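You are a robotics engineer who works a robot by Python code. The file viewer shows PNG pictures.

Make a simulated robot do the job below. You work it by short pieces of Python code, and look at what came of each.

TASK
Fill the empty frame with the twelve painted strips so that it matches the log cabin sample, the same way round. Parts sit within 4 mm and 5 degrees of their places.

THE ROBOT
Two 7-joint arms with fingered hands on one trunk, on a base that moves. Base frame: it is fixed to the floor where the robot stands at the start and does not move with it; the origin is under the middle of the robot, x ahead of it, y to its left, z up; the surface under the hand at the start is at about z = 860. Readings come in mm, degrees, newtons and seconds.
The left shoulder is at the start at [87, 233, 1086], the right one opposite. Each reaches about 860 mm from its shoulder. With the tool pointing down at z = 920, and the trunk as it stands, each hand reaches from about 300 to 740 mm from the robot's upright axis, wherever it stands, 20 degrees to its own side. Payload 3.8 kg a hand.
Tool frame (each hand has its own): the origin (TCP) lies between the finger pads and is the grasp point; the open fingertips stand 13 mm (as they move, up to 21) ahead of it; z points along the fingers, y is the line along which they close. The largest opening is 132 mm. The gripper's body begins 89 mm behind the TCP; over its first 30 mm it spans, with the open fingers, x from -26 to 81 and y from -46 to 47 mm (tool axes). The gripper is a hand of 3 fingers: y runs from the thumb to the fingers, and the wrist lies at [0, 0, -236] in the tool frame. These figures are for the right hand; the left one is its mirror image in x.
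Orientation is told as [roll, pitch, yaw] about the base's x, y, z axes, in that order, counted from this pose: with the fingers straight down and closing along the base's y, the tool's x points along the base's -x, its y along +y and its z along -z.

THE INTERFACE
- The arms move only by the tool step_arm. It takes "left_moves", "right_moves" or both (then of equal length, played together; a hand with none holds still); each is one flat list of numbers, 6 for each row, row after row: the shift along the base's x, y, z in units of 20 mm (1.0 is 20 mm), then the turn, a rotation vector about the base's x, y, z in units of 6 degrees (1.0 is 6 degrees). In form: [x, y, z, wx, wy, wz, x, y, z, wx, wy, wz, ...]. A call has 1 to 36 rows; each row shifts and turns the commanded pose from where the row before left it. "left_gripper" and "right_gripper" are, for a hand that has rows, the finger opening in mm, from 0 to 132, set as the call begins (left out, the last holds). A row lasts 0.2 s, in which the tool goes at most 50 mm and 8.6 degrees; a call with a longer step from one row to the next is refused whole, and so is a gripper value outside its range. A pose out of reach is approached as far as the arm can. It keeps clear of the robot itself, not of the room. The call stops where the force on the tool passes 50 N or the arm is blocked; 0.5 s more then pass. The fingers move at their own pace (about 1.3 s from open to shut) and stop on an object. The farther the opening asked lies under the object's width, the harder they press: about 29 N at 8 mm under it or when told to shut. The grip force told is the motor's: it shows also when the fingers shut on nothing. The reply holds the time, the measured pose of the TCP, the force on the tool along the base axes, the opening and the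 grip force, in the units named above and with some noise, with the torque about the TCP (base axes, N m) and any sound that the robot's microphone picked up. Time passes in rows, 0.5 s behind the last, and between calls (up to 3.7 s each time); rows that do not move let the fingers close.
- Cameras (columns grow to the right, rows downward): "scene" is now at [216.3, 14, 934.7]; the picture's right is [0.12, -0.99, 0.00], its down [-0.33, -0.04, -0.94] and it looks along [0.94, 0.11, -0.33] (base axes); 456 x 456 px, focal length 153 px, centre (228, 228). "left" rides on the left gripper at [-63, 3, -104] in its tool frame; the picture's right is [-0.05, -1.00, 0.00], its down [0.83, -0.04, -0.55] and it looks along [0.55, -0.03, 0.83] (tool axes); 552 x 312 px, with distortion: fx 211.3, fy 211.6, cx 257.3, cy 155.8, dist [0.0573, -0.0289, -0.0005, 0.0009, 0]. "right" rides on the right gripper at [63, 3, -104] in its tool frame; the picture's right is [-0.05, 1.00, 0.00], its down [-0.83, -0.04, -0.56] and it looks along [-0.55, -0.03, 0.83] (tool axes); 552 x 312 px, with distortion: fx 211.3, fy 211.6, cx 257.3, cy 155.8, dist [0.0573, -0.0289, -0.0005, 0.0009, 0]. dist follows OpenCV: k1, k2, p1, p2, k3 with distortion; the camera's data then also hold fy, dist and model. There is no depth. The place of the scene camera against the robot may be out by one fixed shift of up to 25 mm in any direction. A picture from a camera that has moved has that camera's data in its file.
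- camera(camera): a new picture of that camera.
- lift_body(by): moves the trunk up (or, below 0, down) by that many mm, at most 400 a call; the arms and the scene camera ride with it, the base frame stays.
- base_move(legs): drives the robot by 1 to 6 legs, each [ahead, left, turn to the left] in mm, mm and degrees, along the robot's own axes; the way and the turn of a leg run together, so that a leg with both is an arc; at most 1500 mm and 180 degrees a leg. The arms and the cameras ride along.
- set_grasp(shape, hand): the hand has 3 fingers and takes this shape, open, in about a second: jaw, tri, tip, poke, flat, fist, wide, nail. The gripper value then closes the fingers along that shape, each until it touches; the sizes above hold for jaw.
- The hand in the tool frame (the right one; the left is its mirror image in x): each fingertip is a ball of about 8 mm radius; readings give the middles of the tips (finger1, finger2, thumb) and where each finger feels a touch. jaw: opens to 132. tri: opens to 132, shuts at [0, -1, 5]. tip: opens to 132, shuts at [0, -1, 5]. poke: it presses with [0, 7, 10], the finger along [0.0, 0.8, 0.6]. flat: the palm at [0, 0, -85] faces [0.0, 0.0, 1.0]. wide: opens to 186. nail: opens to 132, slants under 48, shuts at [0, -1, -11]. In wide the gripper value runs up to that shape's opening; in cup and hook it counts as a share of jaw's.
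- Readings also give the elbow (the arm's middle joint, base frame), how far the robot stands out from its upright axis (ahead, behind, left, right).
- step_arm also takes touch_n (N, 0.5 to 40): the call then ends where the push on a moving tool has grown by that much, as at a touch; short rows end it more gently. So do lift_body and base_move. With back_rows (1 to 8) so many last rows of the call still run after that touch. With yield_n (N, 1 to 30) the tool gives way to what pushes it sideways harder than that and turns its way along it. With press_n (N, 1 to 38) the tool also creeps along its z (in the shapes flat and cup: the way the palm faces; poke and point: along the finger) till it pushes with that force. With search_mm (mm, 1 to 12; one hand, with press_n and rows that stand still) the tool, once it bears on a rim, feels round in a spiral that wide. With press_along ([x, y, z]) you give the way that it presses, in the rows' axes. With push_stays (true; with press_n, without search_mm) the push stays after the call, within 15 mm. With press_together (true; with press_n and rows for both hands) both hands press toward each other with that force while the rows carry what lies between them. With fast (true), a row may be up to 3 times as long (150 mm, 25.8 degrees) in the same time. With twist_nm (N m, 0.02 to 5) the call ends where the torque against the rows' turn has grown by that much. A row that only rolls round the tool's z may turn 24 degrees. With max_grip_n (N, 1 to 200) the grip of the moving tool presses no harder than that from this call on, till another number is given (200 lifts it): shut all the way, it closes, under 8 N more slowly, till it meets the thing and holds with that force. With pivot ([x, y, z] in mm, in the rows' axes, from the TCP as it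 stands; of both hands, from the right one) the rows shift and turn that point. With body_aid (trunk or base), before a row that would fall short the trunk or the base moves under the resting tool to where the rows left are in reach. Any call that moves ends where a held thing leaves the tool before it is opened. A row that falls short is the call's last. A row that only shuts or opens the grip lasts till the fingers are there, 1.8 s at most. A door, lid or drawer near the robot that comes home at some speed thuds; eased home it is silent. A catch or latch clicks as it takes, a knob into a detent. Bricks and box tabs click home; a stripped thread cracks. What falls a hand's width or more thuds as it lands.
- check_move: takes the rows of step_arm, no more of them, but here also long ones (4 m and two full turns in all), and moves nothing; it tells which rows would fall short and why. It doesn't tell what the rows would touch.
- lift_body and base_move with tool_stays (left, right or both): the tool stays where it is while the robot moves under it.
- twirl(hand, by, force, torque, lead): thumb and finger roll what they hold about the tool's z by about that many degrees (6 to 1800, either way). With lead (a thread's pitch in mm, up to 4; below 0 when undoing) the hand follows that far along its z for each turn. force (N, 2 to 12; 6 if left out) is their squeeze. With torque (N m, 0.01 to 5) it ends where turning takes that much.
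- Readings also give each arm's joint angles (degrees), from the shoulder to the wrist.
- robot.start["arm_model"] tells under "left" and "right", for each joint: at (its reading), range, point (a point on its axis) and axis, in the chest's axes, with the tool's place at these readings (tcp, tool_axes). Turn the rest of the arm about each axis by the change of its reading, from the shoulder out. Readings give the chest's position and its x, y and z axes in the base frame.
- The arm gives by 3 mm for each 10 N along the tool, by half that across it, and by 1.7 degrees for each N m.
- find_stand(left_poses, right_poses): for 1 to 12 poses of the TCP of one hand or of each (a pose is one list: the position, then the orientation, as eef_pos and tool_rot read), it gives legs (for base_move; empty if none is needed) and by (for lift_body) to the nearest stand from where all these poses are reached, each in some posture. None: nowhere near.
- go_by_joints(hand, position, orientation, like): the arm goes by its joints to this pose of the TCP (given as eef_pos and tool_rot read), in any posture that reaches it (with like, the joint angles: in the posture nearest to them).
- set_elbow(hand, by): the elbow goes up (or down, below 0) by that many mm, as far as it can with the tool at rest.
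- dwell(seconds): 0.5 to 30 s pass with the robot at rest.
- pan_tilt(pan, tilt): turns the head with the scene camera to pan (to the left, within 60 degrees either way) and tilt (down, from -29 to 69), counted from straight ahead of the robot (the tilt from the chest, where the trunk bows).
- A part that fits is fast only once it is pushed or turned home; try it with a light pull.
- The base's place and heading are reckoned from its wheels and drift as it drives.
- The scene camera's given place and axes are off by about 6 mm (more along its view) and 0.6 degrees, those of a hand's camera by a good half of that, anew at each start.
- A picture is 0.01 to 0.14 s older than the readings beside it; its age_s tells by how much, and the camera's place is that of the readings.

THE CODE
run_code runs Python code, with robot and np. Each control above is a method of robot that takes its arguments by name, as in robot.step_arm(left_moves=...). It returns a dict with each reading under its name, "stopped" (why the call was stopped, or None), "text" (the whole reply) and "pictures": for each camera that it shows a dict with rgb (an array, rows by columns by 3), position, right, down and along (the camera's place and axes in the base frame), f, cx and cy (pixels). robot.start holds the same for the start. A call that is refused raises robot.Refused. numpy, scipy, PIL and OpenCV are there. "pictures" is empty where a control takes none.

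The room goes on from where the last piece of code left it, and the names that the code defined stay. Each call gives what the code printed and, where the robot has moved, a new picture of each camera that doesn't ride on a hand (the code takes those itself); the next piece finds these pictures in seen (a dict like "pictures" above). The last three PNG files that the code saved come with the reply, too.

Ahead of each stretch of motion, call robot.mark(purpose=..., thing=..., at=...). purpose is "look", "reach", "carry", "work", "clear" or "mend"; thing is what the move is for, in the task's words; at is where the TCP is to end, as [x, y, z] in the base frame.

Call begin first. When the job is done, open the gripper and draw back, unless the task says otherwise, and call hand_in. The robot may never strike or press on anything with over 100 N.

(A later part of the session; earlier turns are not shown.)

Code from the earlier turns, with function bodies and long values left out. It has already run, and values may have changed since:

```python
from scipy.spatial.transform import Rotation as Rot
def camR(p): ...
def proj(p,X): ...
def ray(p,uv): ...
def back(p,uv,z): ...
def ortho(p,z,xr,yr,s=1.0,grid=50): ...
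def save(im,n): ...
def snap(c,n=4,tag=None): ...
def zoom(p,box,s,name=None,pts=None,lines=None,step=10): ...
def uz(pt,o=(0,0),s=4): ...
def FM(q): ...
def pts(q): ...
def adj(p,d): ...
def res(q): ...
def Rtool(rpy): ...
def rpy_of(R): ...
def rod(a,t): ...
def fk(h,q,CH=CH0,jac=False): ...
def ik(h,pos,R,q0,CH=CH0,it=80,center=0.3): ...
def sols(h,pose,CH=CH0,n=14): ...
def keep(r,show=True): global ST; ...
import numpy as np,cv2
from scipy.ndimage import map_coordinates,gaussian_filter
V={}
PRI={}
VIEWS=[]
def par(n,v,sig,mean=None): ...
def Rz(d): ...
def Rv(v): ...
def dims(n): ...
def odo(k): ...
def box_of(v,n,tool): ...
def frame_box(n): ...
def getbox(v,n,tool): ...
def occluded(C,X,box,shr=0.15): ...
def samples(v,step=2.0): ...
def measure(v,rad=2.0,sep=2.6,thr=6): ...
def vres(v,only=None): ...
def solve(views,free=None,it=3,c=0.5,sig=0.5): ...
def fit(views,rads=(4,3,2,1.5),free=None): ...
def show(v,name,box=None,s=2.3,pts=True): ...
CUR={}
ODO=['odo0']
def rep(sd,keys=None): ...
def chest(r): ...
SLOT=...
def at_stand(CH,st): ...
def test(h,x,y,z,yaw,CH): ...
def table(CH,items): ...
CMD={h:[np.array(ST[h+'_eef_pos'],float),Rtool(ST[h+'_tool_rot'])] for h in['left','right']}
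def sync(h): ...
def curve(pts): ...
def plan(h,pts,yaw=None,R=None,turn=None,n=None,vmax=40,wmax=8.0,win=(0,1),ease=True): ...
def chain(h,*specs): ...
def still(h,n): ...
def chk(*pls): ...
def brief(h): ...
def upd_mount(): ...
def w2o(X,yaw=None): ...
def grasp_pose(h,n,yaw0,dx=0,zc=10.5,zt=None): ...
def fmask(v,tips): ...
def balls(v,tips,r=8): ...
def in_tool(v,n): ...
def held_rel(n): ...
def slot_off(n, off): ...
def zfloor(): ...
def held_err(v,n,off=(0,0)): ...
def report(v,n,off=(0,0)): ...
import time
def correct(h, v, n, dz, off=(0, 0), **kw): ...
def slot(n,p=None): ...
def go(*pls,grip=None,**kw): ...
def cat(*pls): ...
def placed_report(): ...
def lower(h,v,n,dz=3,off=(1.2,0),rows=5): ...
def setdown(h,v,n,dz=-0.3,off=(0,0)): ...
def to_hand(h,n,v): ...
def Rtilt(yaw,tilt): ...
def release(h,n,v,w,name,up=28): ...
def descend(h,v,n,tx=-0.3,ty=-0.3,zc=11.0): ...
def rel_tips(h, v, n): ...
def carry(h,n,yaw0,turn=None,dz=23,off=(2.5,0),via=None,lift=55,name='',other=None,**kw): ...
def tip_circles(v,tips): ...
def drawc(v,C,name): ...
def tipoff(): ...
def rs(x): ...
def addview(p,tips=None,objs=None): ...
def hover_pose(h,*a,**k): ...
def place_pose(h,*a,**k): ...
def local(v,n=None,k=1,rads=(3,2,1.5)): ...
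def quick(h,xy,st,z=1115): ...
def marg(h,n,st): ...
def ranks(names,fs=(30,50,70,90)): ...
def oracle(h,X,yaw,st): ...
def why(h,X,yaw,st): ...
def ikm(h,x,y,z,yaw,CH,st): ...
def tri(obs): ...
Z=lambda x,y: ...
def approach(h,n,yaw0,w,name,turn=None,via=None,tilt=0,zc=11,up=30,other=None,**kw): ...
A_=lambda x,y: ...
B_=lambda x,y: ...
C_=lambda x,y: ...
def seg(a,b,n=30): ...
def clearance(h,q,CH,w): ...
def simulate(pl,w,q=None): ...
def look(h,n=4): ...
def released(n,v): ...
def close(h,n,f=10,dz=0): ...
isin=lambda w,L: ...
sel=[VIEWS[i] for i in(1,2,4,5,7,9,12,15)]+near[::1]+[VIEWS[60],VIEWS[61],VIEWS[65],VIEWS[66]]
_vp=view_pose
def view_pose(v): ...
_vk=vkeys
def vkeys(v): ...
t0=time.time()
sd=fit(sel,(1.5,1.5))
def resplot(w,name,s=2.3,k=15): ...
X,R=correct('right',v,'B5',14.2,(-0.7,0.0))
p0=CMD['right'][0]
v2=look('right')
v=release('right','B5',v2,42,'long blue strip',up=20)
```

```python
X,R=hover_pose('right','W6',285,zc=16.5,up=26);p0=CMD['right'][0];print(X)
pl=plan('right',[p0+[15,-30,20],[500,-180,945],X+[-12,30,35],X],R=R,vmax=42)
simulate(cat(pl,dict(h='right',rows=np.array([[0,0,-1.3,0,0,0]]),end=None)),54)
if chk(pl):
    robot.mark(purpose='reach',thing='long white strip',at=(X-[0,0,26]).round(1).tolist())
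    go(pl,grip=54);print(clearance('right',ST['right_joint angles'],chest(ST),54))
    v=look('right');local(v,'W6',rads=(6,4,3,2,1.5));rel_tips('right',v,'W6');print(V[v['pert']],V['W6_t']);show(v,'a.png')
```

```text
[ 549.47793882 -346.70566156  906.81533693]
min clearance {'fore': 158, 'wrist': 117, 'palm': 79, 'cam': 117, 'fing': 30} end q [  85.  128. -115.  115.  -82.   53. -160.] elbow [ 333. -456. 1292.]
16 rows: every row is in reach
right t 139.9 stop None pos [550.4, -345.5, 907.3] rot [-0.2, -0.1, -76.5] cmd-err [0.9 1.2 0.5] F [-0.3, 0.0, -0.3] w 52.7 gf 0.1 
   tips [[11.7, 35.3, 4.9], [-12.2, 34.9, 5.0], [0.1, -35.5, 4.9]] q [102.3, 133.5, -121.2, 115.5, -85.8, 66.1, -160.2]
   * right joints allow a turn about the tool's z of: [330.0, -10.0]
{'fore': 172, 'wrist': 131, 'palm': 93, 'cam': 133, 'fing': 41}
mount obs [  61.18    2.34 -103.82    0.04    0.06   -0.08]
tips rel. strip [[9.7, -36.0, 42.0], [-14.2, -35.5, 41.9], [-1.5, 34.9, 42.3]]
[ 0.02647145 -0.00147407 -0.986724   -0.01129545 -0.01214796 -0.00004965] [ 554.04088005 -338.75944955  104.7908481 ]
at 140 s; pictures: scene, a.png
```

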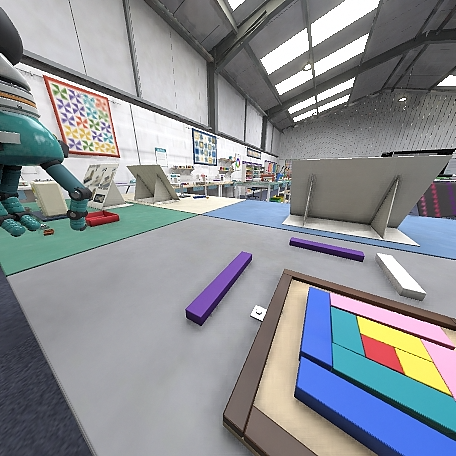

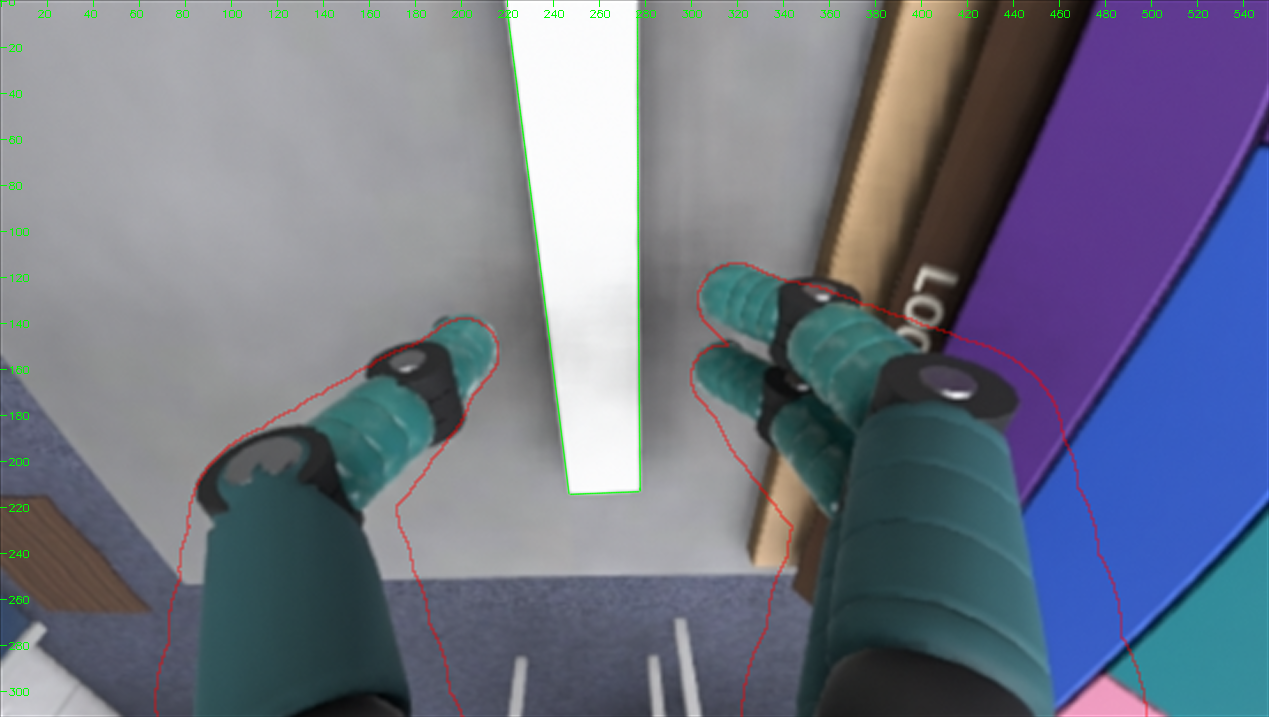

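```python
im=v['p']['rgb']
for row in(20,100,190): print(row,im[row,214:245,1].tolist(),im[row,270:286,1].tolist())
print(im[205:222,262,1].tolist())
w=VIEWS[61];print('blue',w['p']['rgb'][100,224:238,0].tolist(),w['p']['rgb'][100,270:284,0].tolist())
print([ (w['pert'],V[w['pert']][2].round(2).item()) for w in VIEWS[46:] if w['hand']=='right'])
```

```text
20 [133, 130, 127, 123, 122, 118, 115, 126, 177, 240, 251, 252, 251, 252, 251, 252, 252, 251, 252, 252, 251, 251, 251, 251, 251, 251, 251, 252, 252, 252, 251] [252, 252, 252, 252, 252, 250, 233, 180, 128, 114, 120, 121, 124, 126, 130, 132]
100 [146, 145, 144, 143, 142, 141, 141, 139, 136, 135, 132, 129, 125, 121, 118, 115, 111, 118, 165, 219, 248, 251, 251, 250, 250, 251, 251, 250, 251, 251, 251] [251, 250, 250, 249, 250, 249, 234, 182, 126, 114, 119, 120, 120, 123, 124, 126]
190 [149, 149, 149, 149, 149, 148, 148, 148, 147, 145, 145, 144, 143, 141, 140, 139, 137, 136, 134, 132, 129, 127, 126, 125, 123, 120, 118, 115, 114, 138, 193] [247, 247, 247, 247, 247, 248, 246, 222, 171, 130, 123, 124, 125, 126, 127, 129]
[250, 251, 251, 251, 251, 252, 251, 252, 245, 211, 172, 163, 165, 165, 165, 166, 165]
blue [124, 123, 122, 120, 118, 118, 116, 112, 98, 78, 68, 68, 68, 66] [62, 63, 63, 62, 62, 62, 60, 68, 83, 93, 96, 97, 98, 101]
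[('v46', 0.09), ('v47', -0.29), ('v48', -0.31), ('v49', -0.54), ('v50', 0.4), ('v51', -0.82), ('v52', -0.42), ('v53', 0.99), ('v54', -0.36), ('v55', 0.47), ('v56', 0.28), ('v57', 0.88), ('v58', -0.14), ('v59', -0.96), ('v60', -0.29), ('v61', 0.06), ('v62', -0.45), ('v63', 0.12), ('v64', 0.18), ('v65', 0.5), ('v66', 0.19), ('v67', -0.45), ('v68', -0.45), ('v69', -0.28), ('v70', -0.99)]
at 140 s; pictures: none, as the robot has not moved
```

```python
def outsign(w,n):
    # +1 where the stored normal points away from the middle of the top face
    q,tool=view_pose(w);m=w['M'][n];R,t,hh=getbox(w,n,tool);loc=m['loc'];top=loc[:,2]>0.999
    inn=loc.copy();k=np.abs(np.abs(loc[:,1])-1)<1e-6;inn[k,1]*=0.8;inn[~k,0]-=np.sign(loc[~k,0])*3/hh[0]
    d=proj(q,t+(loc*hh)@R.T)-proj(q,t+(inn*hh)@R.T)
    return np.sign((d*m['nr']).sum(1))*top
for i,n in[(61,'W5'),(62,'W5'),(61,'B5'),(62,'B5'),(39,'W6'),(16,'W6'),(4,'W6'),(2,'W6'),(5,'W6'),(47,'W5')]:
    w=VIEWS[i]
    if n not in w['M']: continue
    u=dict(w);u['objs']=dict(w['objs']);par('tmp',V[w['objs'][n][1]],[5,5,5]);u['objs'][n]=('table','tmp');u['M']={n:w['M'][n]}
    solve([u],lambda k:k=='tmp',3);r=vres(u);sg=outsign(u,n);m=u['M'][n]
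    print(i,n,[(int(s_),int(((m['loc'][:,1]*s_>0.999)&(sg!=0)).sum()),round(float(-(r*sg)[(m['loc'][:,1]*s_>0.999)&(sg!=0)].mean()),2)) for s_ in(-1,1) if ((m['loc'][:,1]*s_>0.999)&(sg!=0)).any()])
```

```text
61 W5 [(-1, 73, 0.47), (1, 63, 0.16)]
62 W5 [(-1, 85, 0.37), (1, 62, 0.07)]
61 B5 [(-1, 99, -0.25), (1, 99, -0.19)]
62 B5 [(-1, 111, -0.31), (1, 114, -0.25)]
39 W6 [(-1, 81, 0.17), (1, 68, 0.15)]
16 W6 [(1, 15, 0.02)]
4 W6 [(-1, 44, 0.12), (1, 50, 0.04)]
2 W6 [(-1, 35, 0.52), (1, 35, 0.23)]
5 W6 [(-1, 30, 0.31), (1, 30, 0.31)]
47 W5 [(-1, 18, -0.1)]
at 140 s; pictures: none, as the robot has not moved
```

```python
_measure=measure
def measure(v,rad=2.0,sep=2.6,thr=6):
    _measure(v,rad,sep,thr)
    L=0.3*v['img'][0]+0.55*v['img'][1]+0.15*v['img'][2]
    for m in v['M'].values():
        f=lambda s_:map_coordinates(L,[(m['uv']+s_*m['nr'])[:,1],(m['uv']+s_*m['nr'])[:,0]],order=1,mode='nearest')
        a,b=f(1.8),f(-1.8);m['con']=np.tanh(np.log((a+15)/(b+15))/0.6)
def vres(v,only=None):
    q,tool=view_pose(v);Xs=[]
    for n,m in v['M'].items():
        R,t,h=getbox(v,n,tool);Xs.append(t+(m['loc']*h)@R.T)
    if not Xs: return np.zeros(0)
    cat=lambda k:np.concatenate([m[k] for m in v['M'].values()])
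    return np.nan_to_num(((proj(q,np.vstack(Xs))-cat('uv'))*cat('nr')).sum(1))-V['bias'+(v['hand'] or 'scene')][0]*cat('con')
def vkeys(v): return _vk(v)+(['int'+v['hand']] if v['hand'] else [])+['bias'+(v['hand'] or 'scene')]
for c in('left','right','scene'): par('bias'+c,[0.2],[.3])
for k in V:
    if k.endswith('_g') or (k.endswith('_f') and k!='R_f'): PRI[k][1][:]=[1.5,1.5,1]
sel2=[VIEWS[i] for i in(1,2,4,5,6,7,9,10,12,15,16,17,24,25,27,31,32,34,35,38,39,40,42,43,45,46,47,50,53,54,57,60,61,62,65,66,69,70)]
for i in(27,):VIEWS[i]['skip']=('Y2',)
t0=time.time();sd=fit(sel2,(1.5,1.5));print(time.time()-t0)
rep(sd,['R_f','camright','camleft','intright','intleft','biasright','biasleft','frame','fd','strip','z','odo1']);placed_report();print([np.sqrt(np.mean(vres(w)**2)).round(2).item() for w in sel2])
rel_tips('right',v,'W6');print(V[v['pert']])
resplot(VIEWS[60],'a.png');resplot(VIEWS[53],'c.png')
```

```text
67.90887665748596
R_f [423.36  91.78  13.25] +- [0.23 0.24 0.25]
camright [ 4.9  -0.36 -2.49  0.28 -0.02  0.2 ] +- [0.22 0.2  0.22 0.05 0.03 0.04]
camleft [-1.34  5.71  2.46  0.15 -0.13 -0.03] +- [0.23 0.23 0.21 0.1  0.06 0.06]
intright [ 0.06 -0.53 -0.74 -0.  ] +- [0.27 0.12 0.2  0.  ]
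intleft [ 0.35 -1.16 -1.15  0.  ] +- [0.44 0.23 0.37 0.  ]
biasright [0.24] +- [0.02]
biasleft [0.19] +- [0.02]
frame [423.4   91.64  12.8 ] +- [0.22 0.23 0.05]
fd [211.47 249.21] +- [0.17 0.2 ]
strip [29.02 17.3  29.98] +- [0.03 0.04 0.03]
z [859.44   8.62   7.75] +- [0.22 0.05 0.04]
odo1 [-1.68  5.66  0.9 ] +- [0.36 0.36 0.04]
Y1 [0.06 0.18] 0.03 | Y2 [-0.11 -0.6 ] -0.41 | T2 [-0.24 -0.58] 0.47 | T3 [-0.38  0.25] -0.98 | P3 [-0.79  0.52] 0.14 | P4 [ 4.18 -0.47] 1.17 | B4 [1.08 0.22] -0.18 | B5 [-5.38 -0.24] -1.24 | 
[0.27, 0.2, 0.25, 0.15, 0.26, 0.18, 0.19, 0.27, 0.28, 0.27, 0.23, 0.28, 0.34, 0.35, 0.28, 0.41, 0.25, 0.24, 0.21, 0.2, 0.37, 0.48, 0.27, 0.26, 0.24, 0.24, 0.29, 0.52, 0.52, 0.51, 0.38, 0.34, 0.47, 0.52, 0.3, 0.29, 0.26, 0.13]
tips rel. strip [[9.8, -36.1, 42.6], [-14.1, -35.5, 42.6], [-1.4, 34.8, 42.9]]
[ 0.03400713  0.12410103 -0.5383013  -0.01497487 -0.01244774  0.00164088]
at 140 s; pictures: a.png, c.png
```

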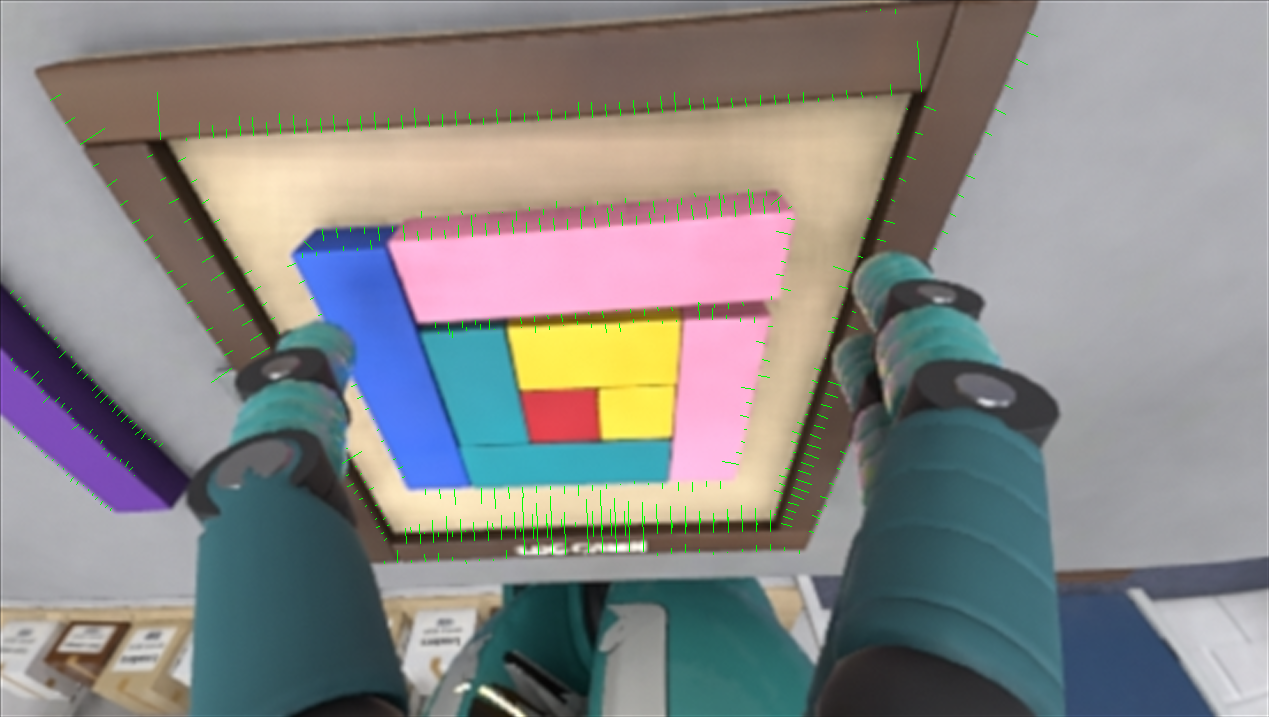

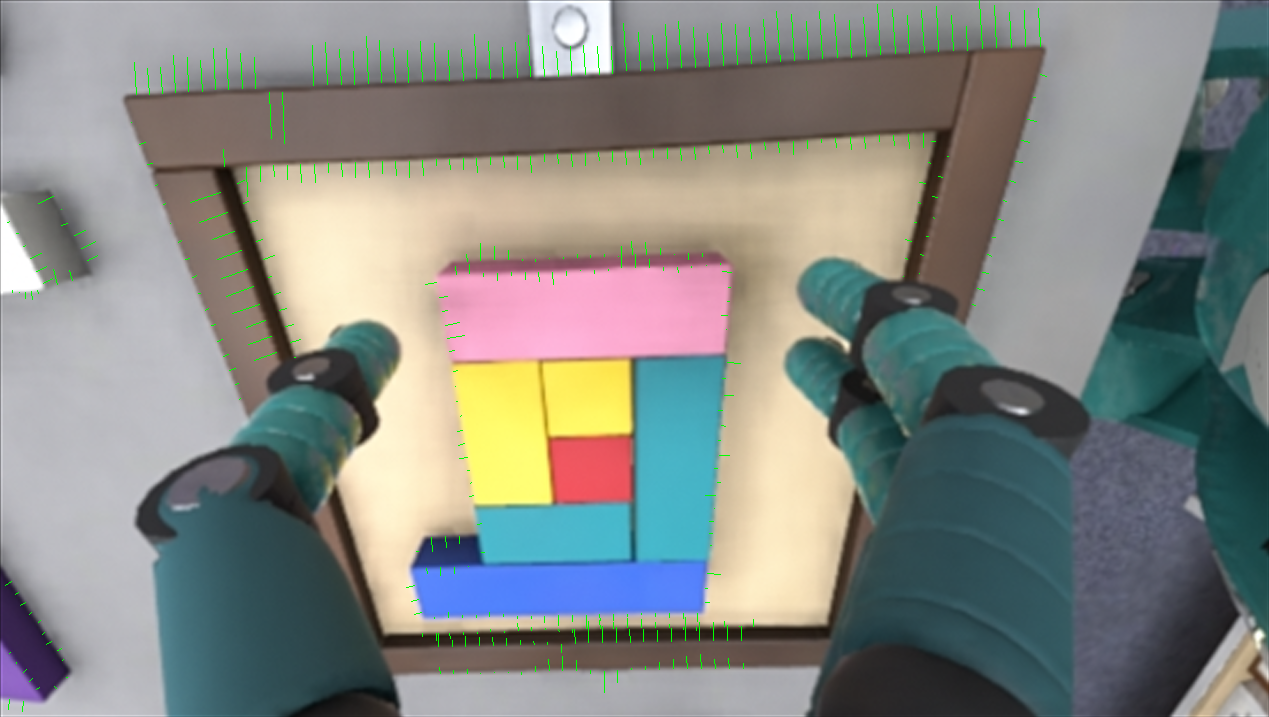

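```python
v,T=descend('right',v,'W6',tx=0.0,ty=-.3,zc=16.3)
show(v,'b.png',(140,0,400,280),4);print(V[v['pert']])
```

```text
descend [ -0.8   1.6 -26.7] 0.3
right t 141.6 stop None pos [549.0, -345.9, 878.8] rot [-0.3, -0.2, -76.3] cmd-err [ 0.3 -0.7 -1.4] F [-0.2, 0.4, -0.5] w 52.7 gf 0.1 
   tips [[11.7, 35.3, 4.9], [-12.2, 34.9, 5.0], [0.1, -35.5, 4.9]] q [98.6, 130.2, -124.3, 115.1, -86.3, 58.8, -159.0]
   * right joints allow a turn about the tool's z of: [330.0, -10.0]
mount obs [  62.72    3.31 -103.94    0.02    0.06    0.12]
tips rel. strip [[11.4, -34.9, 14.9], [-12.5, -34.3, 14.9], [0.1, 36.0, 15.1]]
[ 0.02235857 -0.00089283  0.08711869 -0.0309747  -0.02229948 -0.00004607]
at 142 s; pictures: scene, b.png
```

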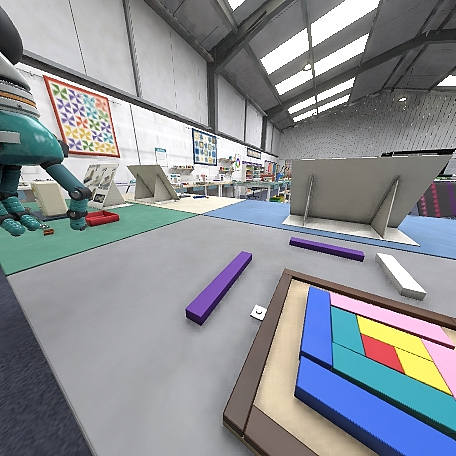

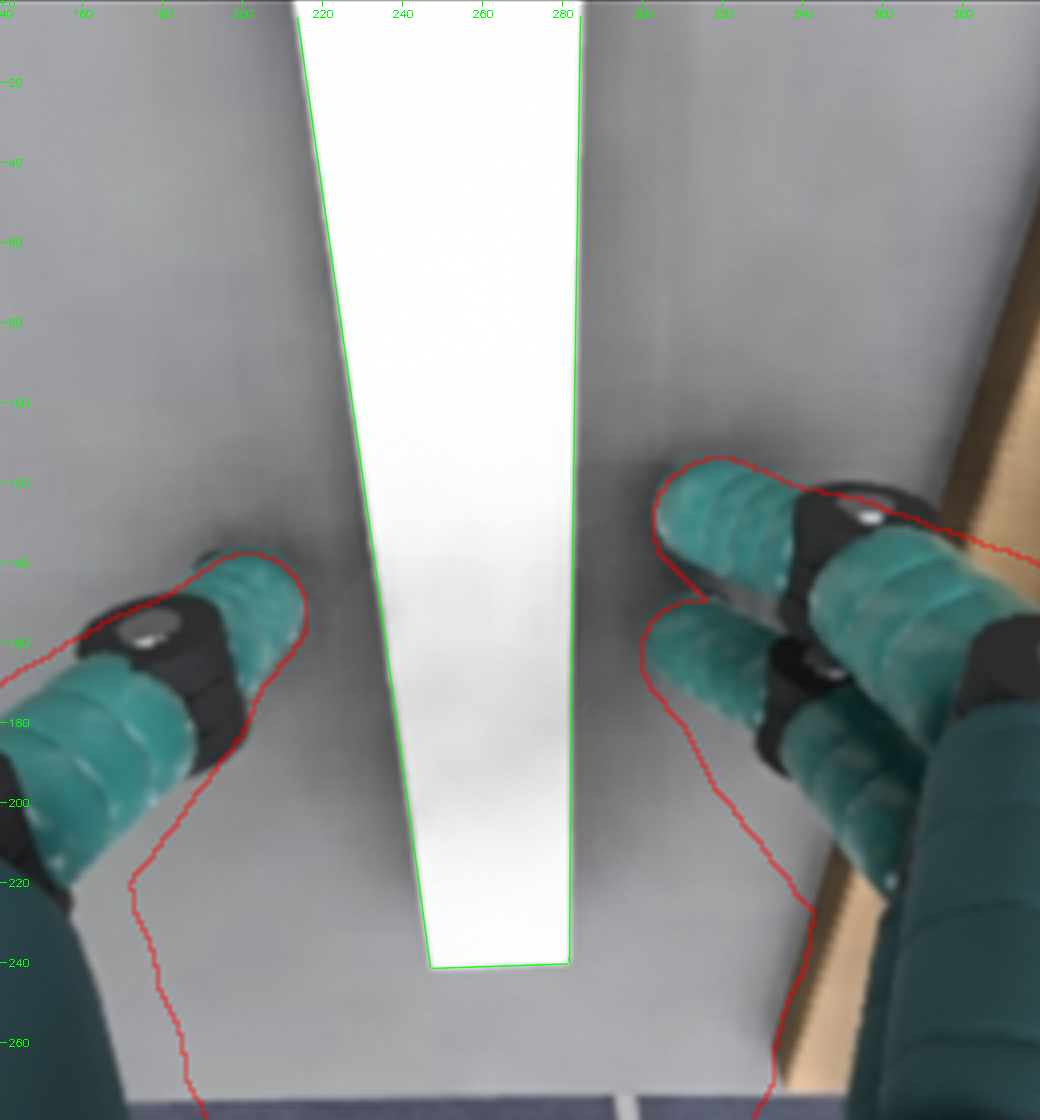

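```python
def close(h,n,f=10,dz=0):
    go(cat(plan(h,[CMD[h][0]+[0,0,dz]],n=1),dict(h=h,rows=np.zeros((5,6)),end=[CMD[h][0]+[0,0,dz],CMD[h][1]])) if dz else still(h,1),grip=0,max_grip_n=f)
    key=n+'_t%d'%len(VIEWS);par(key,V[CUR[n][1]],[5,5,5]);CUR[n]=('table',key)
    v=look(h);local(v,n);t,R=in_tool(v,n);print('gripped',t.round(2),round((np.degrees(np.arctan2(R[1,0],R[0,0]))+45)%90-45,2));k=to_hand(h,n,v);PRI[k][1][:]=[.4,.7,.3,.25,.6,1.0];return v
v=close('right','W6',dz=1.3);rel_tips('right',v,'W6');show(v,'b.png',(140,0,400,280),4);print(V[v['pert']])
```

```text
right t 143.3 stop None pos [549.9, -346.1, 881.6] rot [-0.2, -0.1, -76.4] cmd-err [ 1.2 -0.9  0.1] F [-0.7, 0.4, -0.3] w 24.8 gf 9.9 
   tips [[11.7, 21.4, 6.0], [-12.0, 22.0, 5.3], [-0.4, -20.0, 4.7]] q [98.7, 130.4, -124.0, 115.1, -86.2, 59.0, -159.1]
   * right_touch: [[11.2, 15.8, 4.5], [-12.3, 16.1, 4.1], [0.5, -13.4, 4.2]]
   * right joints allow a turn about the tool's z of: [330.0, -10.0]
mount obs [  63.6     2.21 -102.82    0.06    0.06    0.02]
gripped [ 0.04  1.66 12.42] -0.7
tips rel. strip [[11.4, -19.9, 15.0], [-12.3, -20.2, 15.7], [-0.2, 21.6, 16.4]]
[-0.09792142 -0.08798168 -0.40800047 -0.03658146 -0.02500674 -0.00038776]
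at 143 s; pictures: scene, b.png
```

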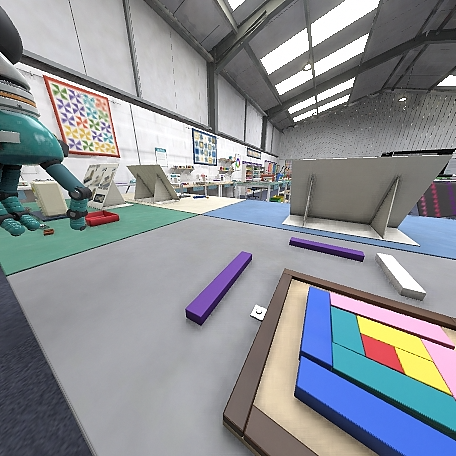

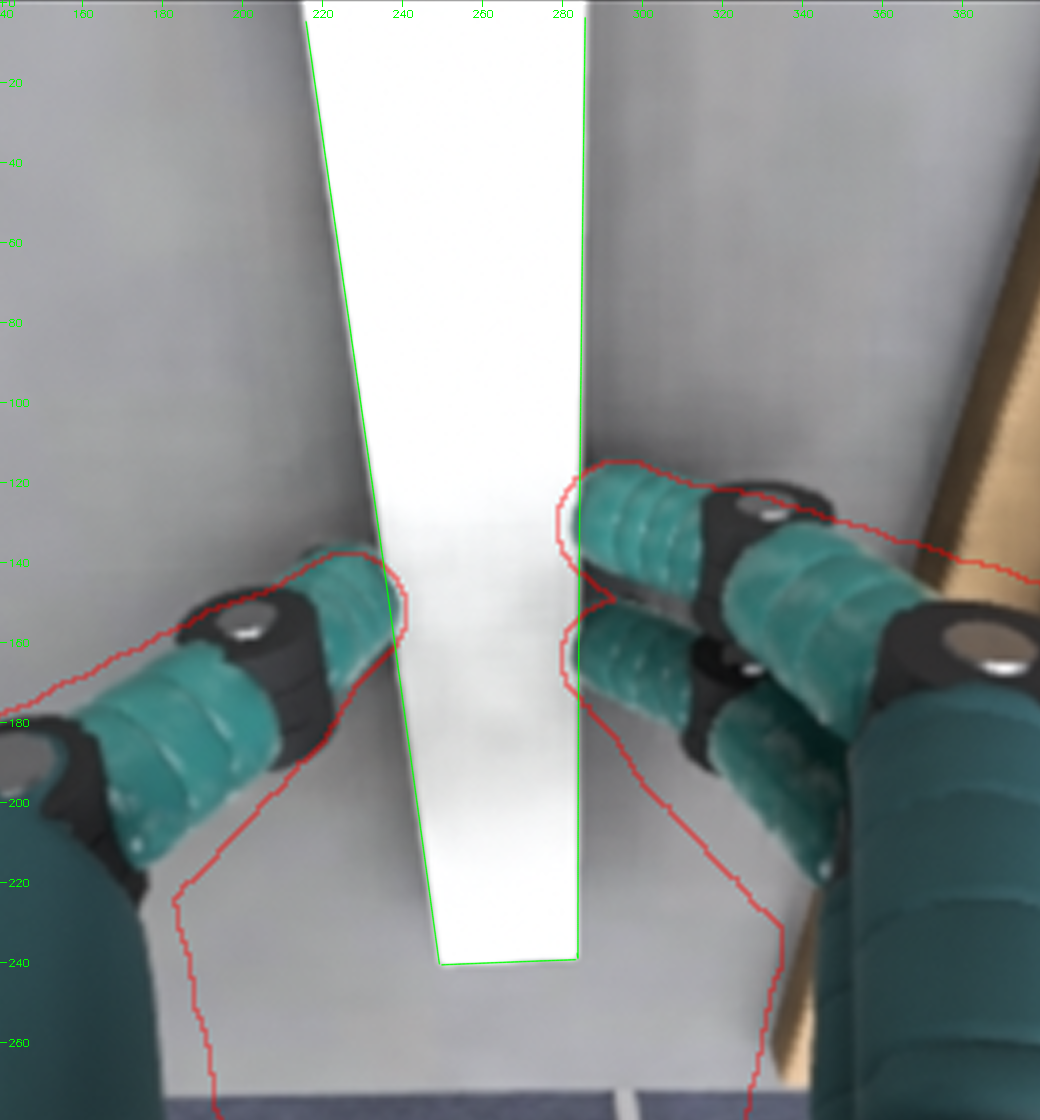

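```python
v=carry('right','W6',283,name='long white strip',off=(9,0.6),dz=23,lift=48,vmax=36,via=[[530,-150,935]])
if v: rel_tips('right',v,'W6');show(v,'a.png');placed_report();print(V[v['pert']])
```

```text
to [523.2  91.9 912.1] [  0.    0.  -78.8]
19 rows: every row is in reach
right t 147.5 stop None pos [523.6, 92.9, 912.5] rot [0.0, 0.2, -78.9] cmd-err [0.4 1.  0.4] F [-0.4, -0.8, -0.1] w 24.0 gf 9.3 
   tips [[11.5, 20.8, 5.2], [-11.6, 22.1, 4.8], [-0.4, -20.0, 4.7]] q [104.8, 65.1, -104.4, 110.7, -81.6, 63.9, -92.8]
   * right_touch: [[11.1, 15.6, 4.5], [-12.1, 15.7, 5.0], [-0.2, -13.9, 4.0]]
   * right joints allow a turn about the tool's z of: [280.0, -80.0]
mount obs [  60.66    3.27 -102.99    0.02    0.01    0.04]
W6 err (a,b,z) [ 8.63 -0.94 23.31] yaw -0.37 tilt [ 0.24 -0.04] in hand [ 0.04  1.46 12.28  0.03  0.06  0.09]
tips rel. strip [[11.3, -19.5, 15.7], [-11.8, -20.5, 16.1], [-0.2, 21.5, 16.3]]
Y1 [0.06 0.18] 0.03 | Y2 [-0.53 -0.6 ] -0.4 | T2 [-0.52 -0.58] 0.47 | T3 [-0.51  0.25] -0.7 | P3 [-0.92  0.56] 0.08 | P4 [ 3.87 -0.72] 1.42 | B4 [0.61 0.28] -0.19 | B5 [-5.49 -0.58] -1.43 | 
[-0.78159248  0.43820896  0.30210848 -0.12678118  0.06605326 -0.1449948 ]
at 148 s; pictures: scene, a.png
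```

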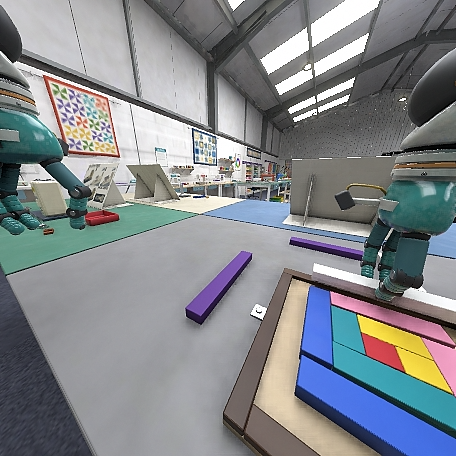

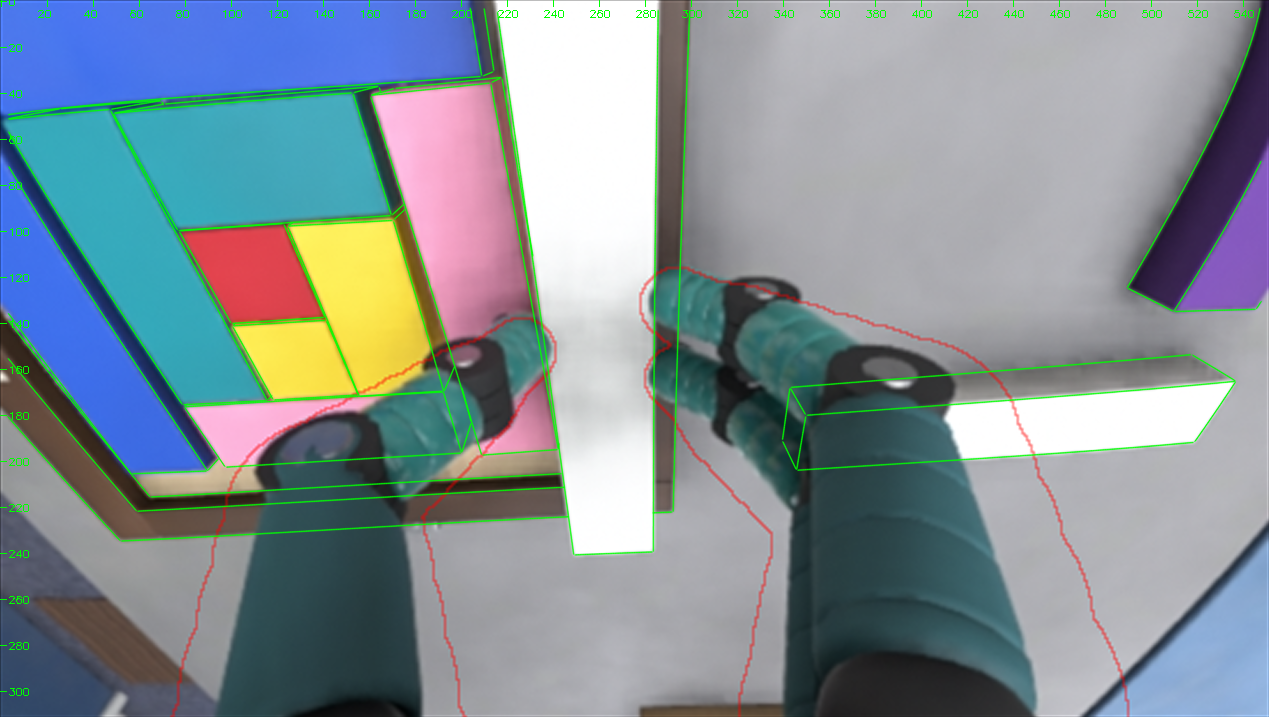

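```python
def scene_check(n,vh,box=None,maskbox=None,name='c.png',s=6):
    # the held strip seen from the scene camera; height and lean come from the hand view
    q,tool=view_pose(vh);R,t,hh=box_of(vh,n,tool);yaw=np.degrees(np.arctan2(R[1,0],R[0,0]));rv=Rot.from_matrix(R@Rz(-yaw)).as_rotvec(degrees=True)
    p=snap('scene',4);w=addview(p);k='free%d'%len(VIEWS)
    par(k,[t[0],t[1],yaw,t[2]-zfloor()-hh[2],rv[0],rv[1]],[3,3,.3,.3,.15,.15]);w['objs'][n]=('free',k)
    if 'SCP' in globals(): V[w['pert']][:]=SCP
    else: V[w['pert']][:]=np.r_[Rz(36)@V['v3'][:3],Rz(36)@V['v3'][3:]]
    m=np.zeros(p['rgb'].shape[:2],np.uint8)
    for b in (maskbox or []): m[b[1]:b[3],b[0]:b[2]]=1
    w['mask']=m;w['skip']=(n,)
    fit([w],(6,4,2,1.5),free=lambda x:x==w['pert']);w['skip']=()
    sd=fit([w],(3,2,1.5),free=lambda x:x in(w['pert'],k));globals()['SCP']=V[w['pert']].copy()
    c,ang=slot_off(n,(0,0));print('scene says',n,(Rz(-V['frame'][2])@np.r_[V[k][:2]-c[:2],0])[:2].round(2),'sd',sd[k][:2].round(2),'dz',V[k][3].round(2),'rms',np.sqrt((vres(w)**2).mean()).round(2))
    if box: show(w,name,box,s)
    return w
def slide_in(h,v,n,dz,out0,out1,al,rows=(3,4)):
    X0,R=correct(h,v,n,dz,(out0,al));X1,_=correct(h,v,n,dz,(out1,al))
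    go(chain(h,dict(pts=[X0],R=R,n=rows[0],ease=False),dict(pts=[X1],R=R,n=rows[1],ease=False)),touch_n=3.5)
    v=look(h);return v
v=slide_in('right',v,'W6',12.0,8.0,-0.8,0.6)
par('P4_h',np.r_[slot_off('P4',(-.2,-.5))[0][:2],slot('P4')[2]+(180 if abs(V[CUR['P4'][1]][2]-slot('P4')[2])>90 else 0)],[1.5,1.5,1]);CUR['P4']=('floor','P4_h');v['objs']['P4']=CUR['P4']
v['skip']=('P4',);local(v,'W6');v['skip']=();report(v,'W6');local(v,'W6');local(v,'W6');report(v,'W6');placed_report()
show(v,'a.png');zoom(v['p'],(60,0,340,260),4.2,'b.png')
w=scene_check('W6',v,(270,230,456,400),[(345,0,456,312)])
```

```text
right t 149.3 stop None pos [515.0, 91.9, 901.8] rot [-0.1, 0.2, -78.5] cmd-err [1.4 0.5 1. ] F [0.7, -0.2, 0.8] w 24.0 gf 9.6 
   tips [[11.5, 20.8, 5.2], [-11.6, 22.1, 4.8], [-0.4, -20.0, 4.7]] q [104.1, 64.1, -105.7, 111.8, -83.0, 62.2, -91.3]
   * right_touch: [[11.3, 16.0, 5.5], [-11.1, 16.0, 4.9], [0.4, -15.3, 4.3]]
   * right joints allow a turn about the tool's z of: [280.0, -80.0]
mount obs [  60.99    2.26 -102.39   -0.      0.01    0.08]
W6 err (a,b,z) [-0.08 -0.38 11.95] yaw 0.02 tilt [ 0.16 -0.02] in hand [ 0.    1.56 12.37  0.02 -0.04  0.18]
W6 err (a,b,z) [-0.1  -0.42 11.97] yaw 0.03 tilt [ 0.19 -0.02] in hand [ 0.    1.56 12.37  0.02 -0.04  0.18]
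Y1 [0.06 0.18] 0.03 | Y2 [-0.53 -0.6 ] -0.4 | T2 [-0.17 -0.58] 0.4 | T3 [-0.68  0.25] -0.39 | P3 [-1.08  0.13] -0.18 | P4 [-0.2  -0.65] 0.04 | B4 [0.61 0.16] -0.13 | B5 [-5.69 -0.86] -1.71 | 
scene says W6 [-0.68 -0.41] sd [0.9  2.93] dz 11.94 rms 0.6
at 149 s; pictures: scene, a.png, b.png, c.png
```

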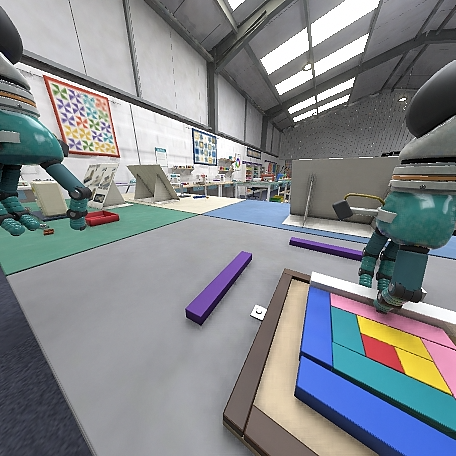

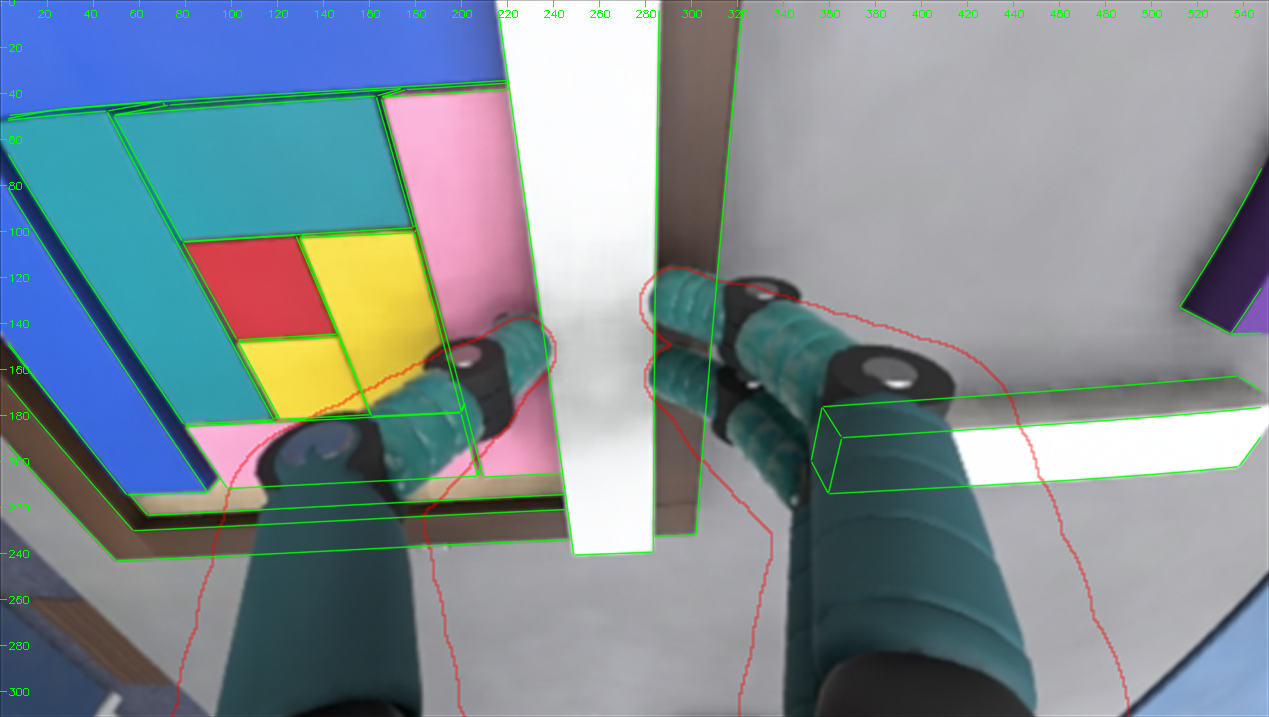

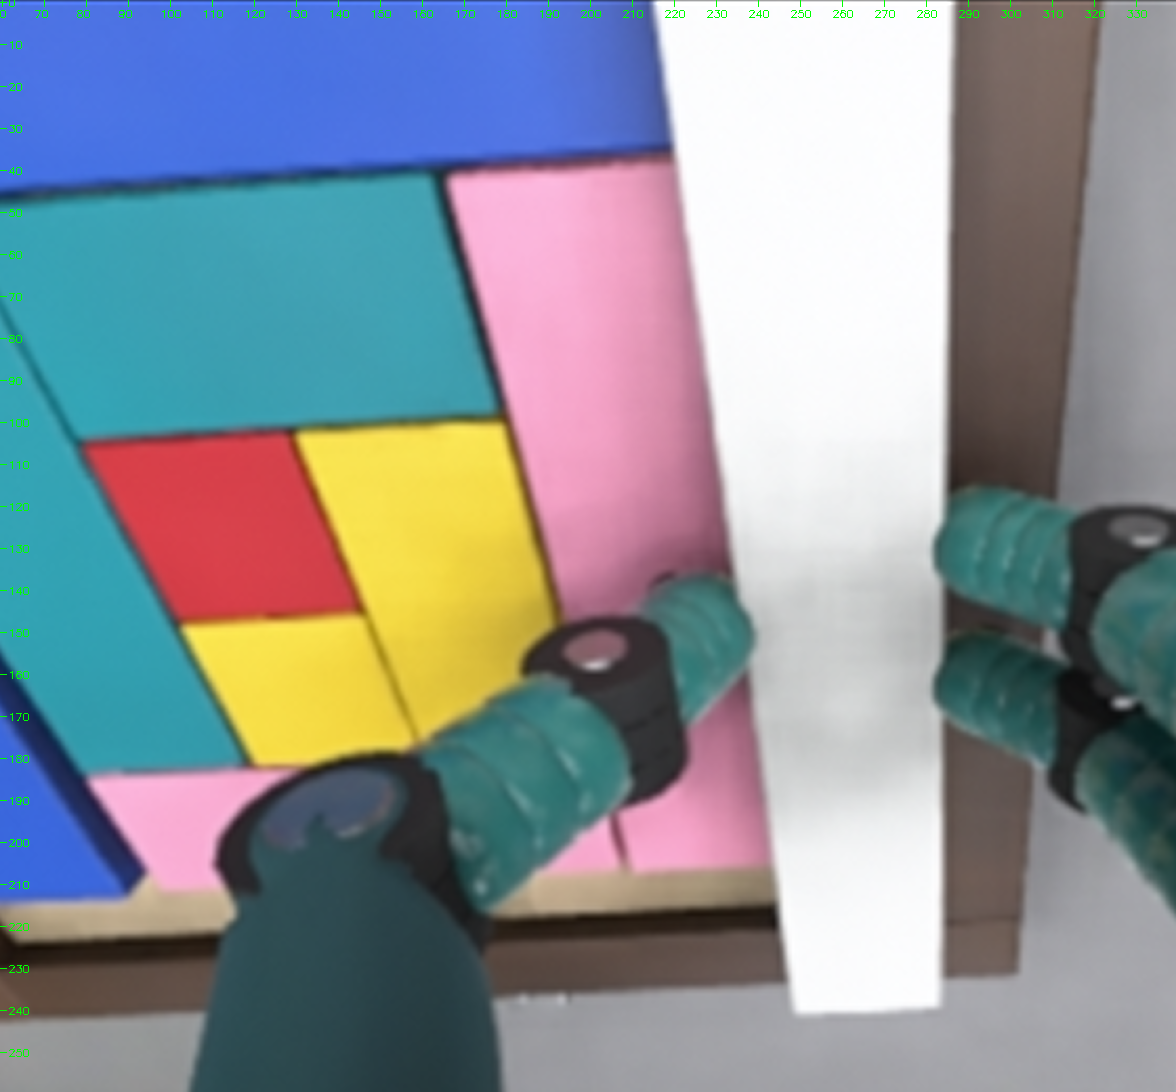

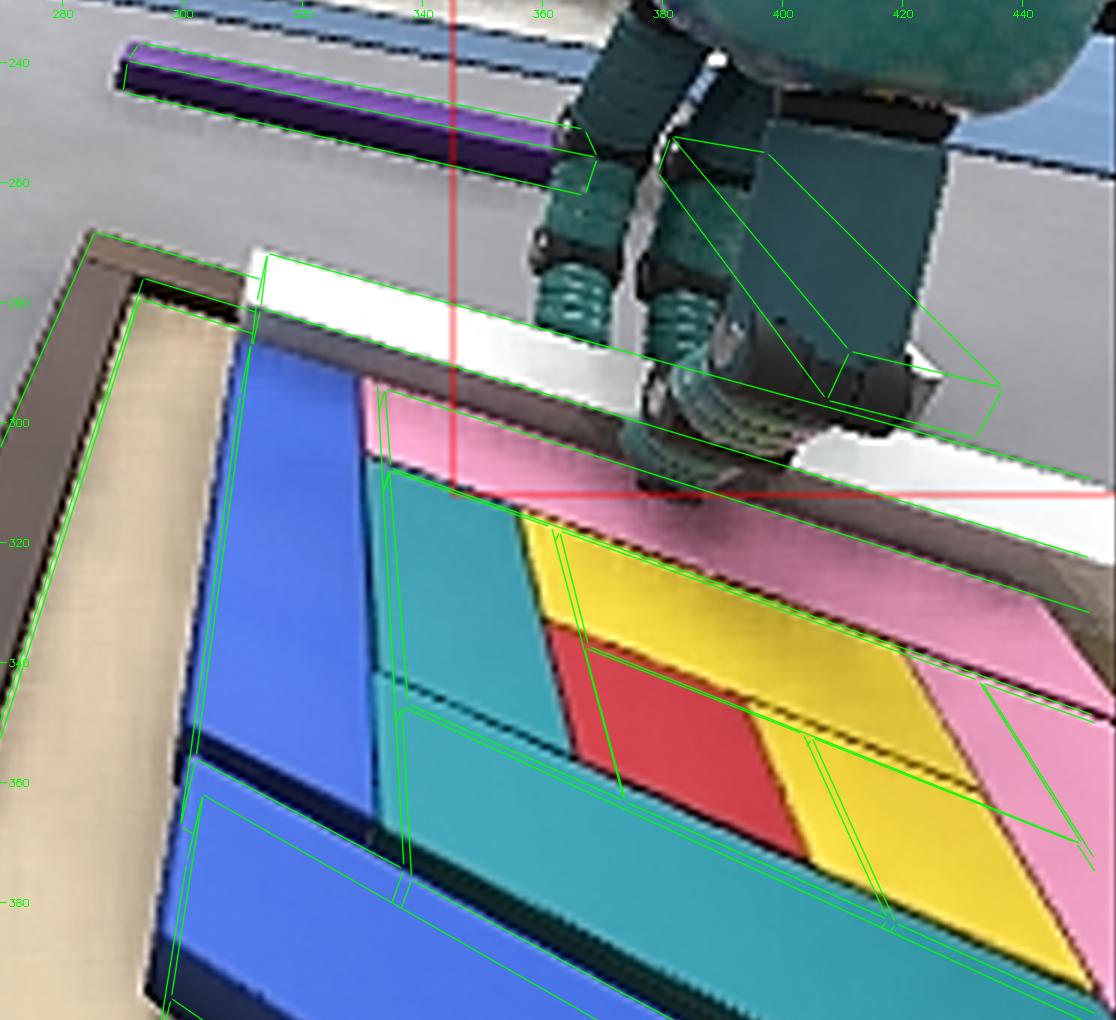

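```python
VIEWS.pop();del SCP
def slot_axes(n):
    a,b,o=SLOT[n];Rf=Rz(V['frame'][2])
    return Rf@(np.array([np.sign(a),0,0]) if o==90 else np.array([0,np.sign(b),0])),Rf@(np.array([0,1.,0]) if o==90 else np.array([1.,0,0]))
def strip_cmd(h,v,n,s_edge,al,z_edge,phi):
    # command that puts the strip's outer bottom edge s_edge outward of nominal, z_edge over the floor, rolled by phi (outer side down)
    q,tool=view_pose(v);Rb,tb,hh=box_of(v,n,tool);ov,av=slot_axes(n);Z=np.array([0,0,1.]);f=np.radians(phi)
    u=np.cos(f)*ov-np.sin(f)*Z;nn=np.sin(f)*ov+np.cos(f)*Z;x=av*np.sign(Rb[:,0]@av)
    Rt=np.c_[x,np.cross(nn,x),nn];c,_=slot_off(n,(0,al));c[2]=zfloor()+z_edge
    tt=c+ov*(hh[1]+s_edge)-hh[1]*u+hh[2]*nn
    D=Rt@Rb.T;newt=tt+D@(tool[1]-tb);Ro=odo(ODO[-1])[0]
    return CMD[h][0]+Ro.T@(newt-tool[1]),Ro.T@D@Ro@CMD[h][1]
def edges(v,n):
    # the four bottom corners: (outward from the frame's centre, along, height)
    q,tool=view_pose(v);Rb,tb,hh=box_of(v,n,tool);ov,av=slot_axes(n);c=np.r_[V['frame'][:2],zfloor()]
    C=np.array([[(tb+Rb@(hh*[i,j,-1])-c)@e for e in(ov,av,[0,0,1])] for i in(-1,1) for j in(-1,1)])
    C=C[np.lexsort((C[:,1],C[:,0]>C[:,0].mean()))];print('inner',C[:2].round(2).tolist(),'outer',C[2:].round(2).tolist(),'rim',round(V['fd'][0]/2,2));return C
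edges(v,'W6')
X0,R0_=strip_cmd('right',v,'W6',-1.5,0.5,12.0,0);X1,R1_=strip_cmd('right',v,'W6',-0.85,0.5,4.3,13.5);print(X0-CMD['right'][0],X1-X0,rpy_of(R1_))
pl=chain('right',dict(pts=[X0],R=R0_,n=2,ease=False),dict(pts=[X1],R=R1_,n=7,ease=False))
if chk(pl):
    robot.mark(purpose='carry',thing='long white strip',at=X1.round(1).tolist())
    go(pl,touch_n=3.5)
    v=look('right');local(v,'W6');local(v,'W6');edges(v,'W6');placed_report();print(V[CUR['W6'][1]],V[v['pert']]);show(v,'a.png');zoom(v['p'],(120,0,400,260),4.2,'b.png')
    zoom(snap('scene'),(270,230,456,400),6,'c.png')
```

```text
inner [[75.4, -104.86, 11.67], [75.31, 74.08, 12.27]] outer [[104.41, -104.84, 11.68], [104.32, 74.1, 12.28]] rim 105.74
[-1.5644032   0.6521301   0.02662025] [ 5.87240282  1.23785552 -4.53601008] [-13.52218035  -0.2715587  -78.39570429]
9 rows: every row is in reach
right t 151.5 stop None pos [516.9, 93.0, 897.6] rot [-13.9, -0.1, -78.4] cmd-err [-1.1 -0.3  1.3] F [-0.5, 0.2, 0.6] w 23.9 gf 10.3 
   tips [[11.5, 20.8, 5.2], [-11.6, 22.1, 4.8], [-0.4, -20.0, 4.7]] q [98.8, 61.5, -101.5, 97.9, -66.4, 68.9, -108.4]
   * right_touch: [[10.9, 16.3, 5.4], [-12.1, 15.8, 5.3], [0.3, -13.6, 4.5]]
   * right joints allow a turn about the tool's z of: [300.0, -60.0]
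mount obs [  62.29    3.45 -102.33    0.01   -0.07    0.07]
inner [[73.98, -104.13, 11.02], [73.66, 74.81, 11.3]] outer [[102.15, -104.06, 4.09], [101.84, 74.88, 4.36]] rim 105.74
Y1 [0.06 0.18] 0.03 | Y2 [-0.53 -0.6 ] -0.4 | T2 [-0.17 -0.95] 0.37 | T3 [-1.08  0.25] -0.29 | P3 [-1.44  0.13] -0.16 | P4 [-0.2  -0.24] 0.11 | B4 [0.61 0.16] -0.13 | B5 [-6.   -0.99] -1.4 | 
[-0.0185003   1.4816334  12.37663156  0.00322087 -0.03030797  0.13070302] [ 0.70145809 -1.00463533 -0.01215099  0.01085727  0.04357628 -0.03275093]
at 152 s; pictures: scene, a.png, b.png, c.png
```

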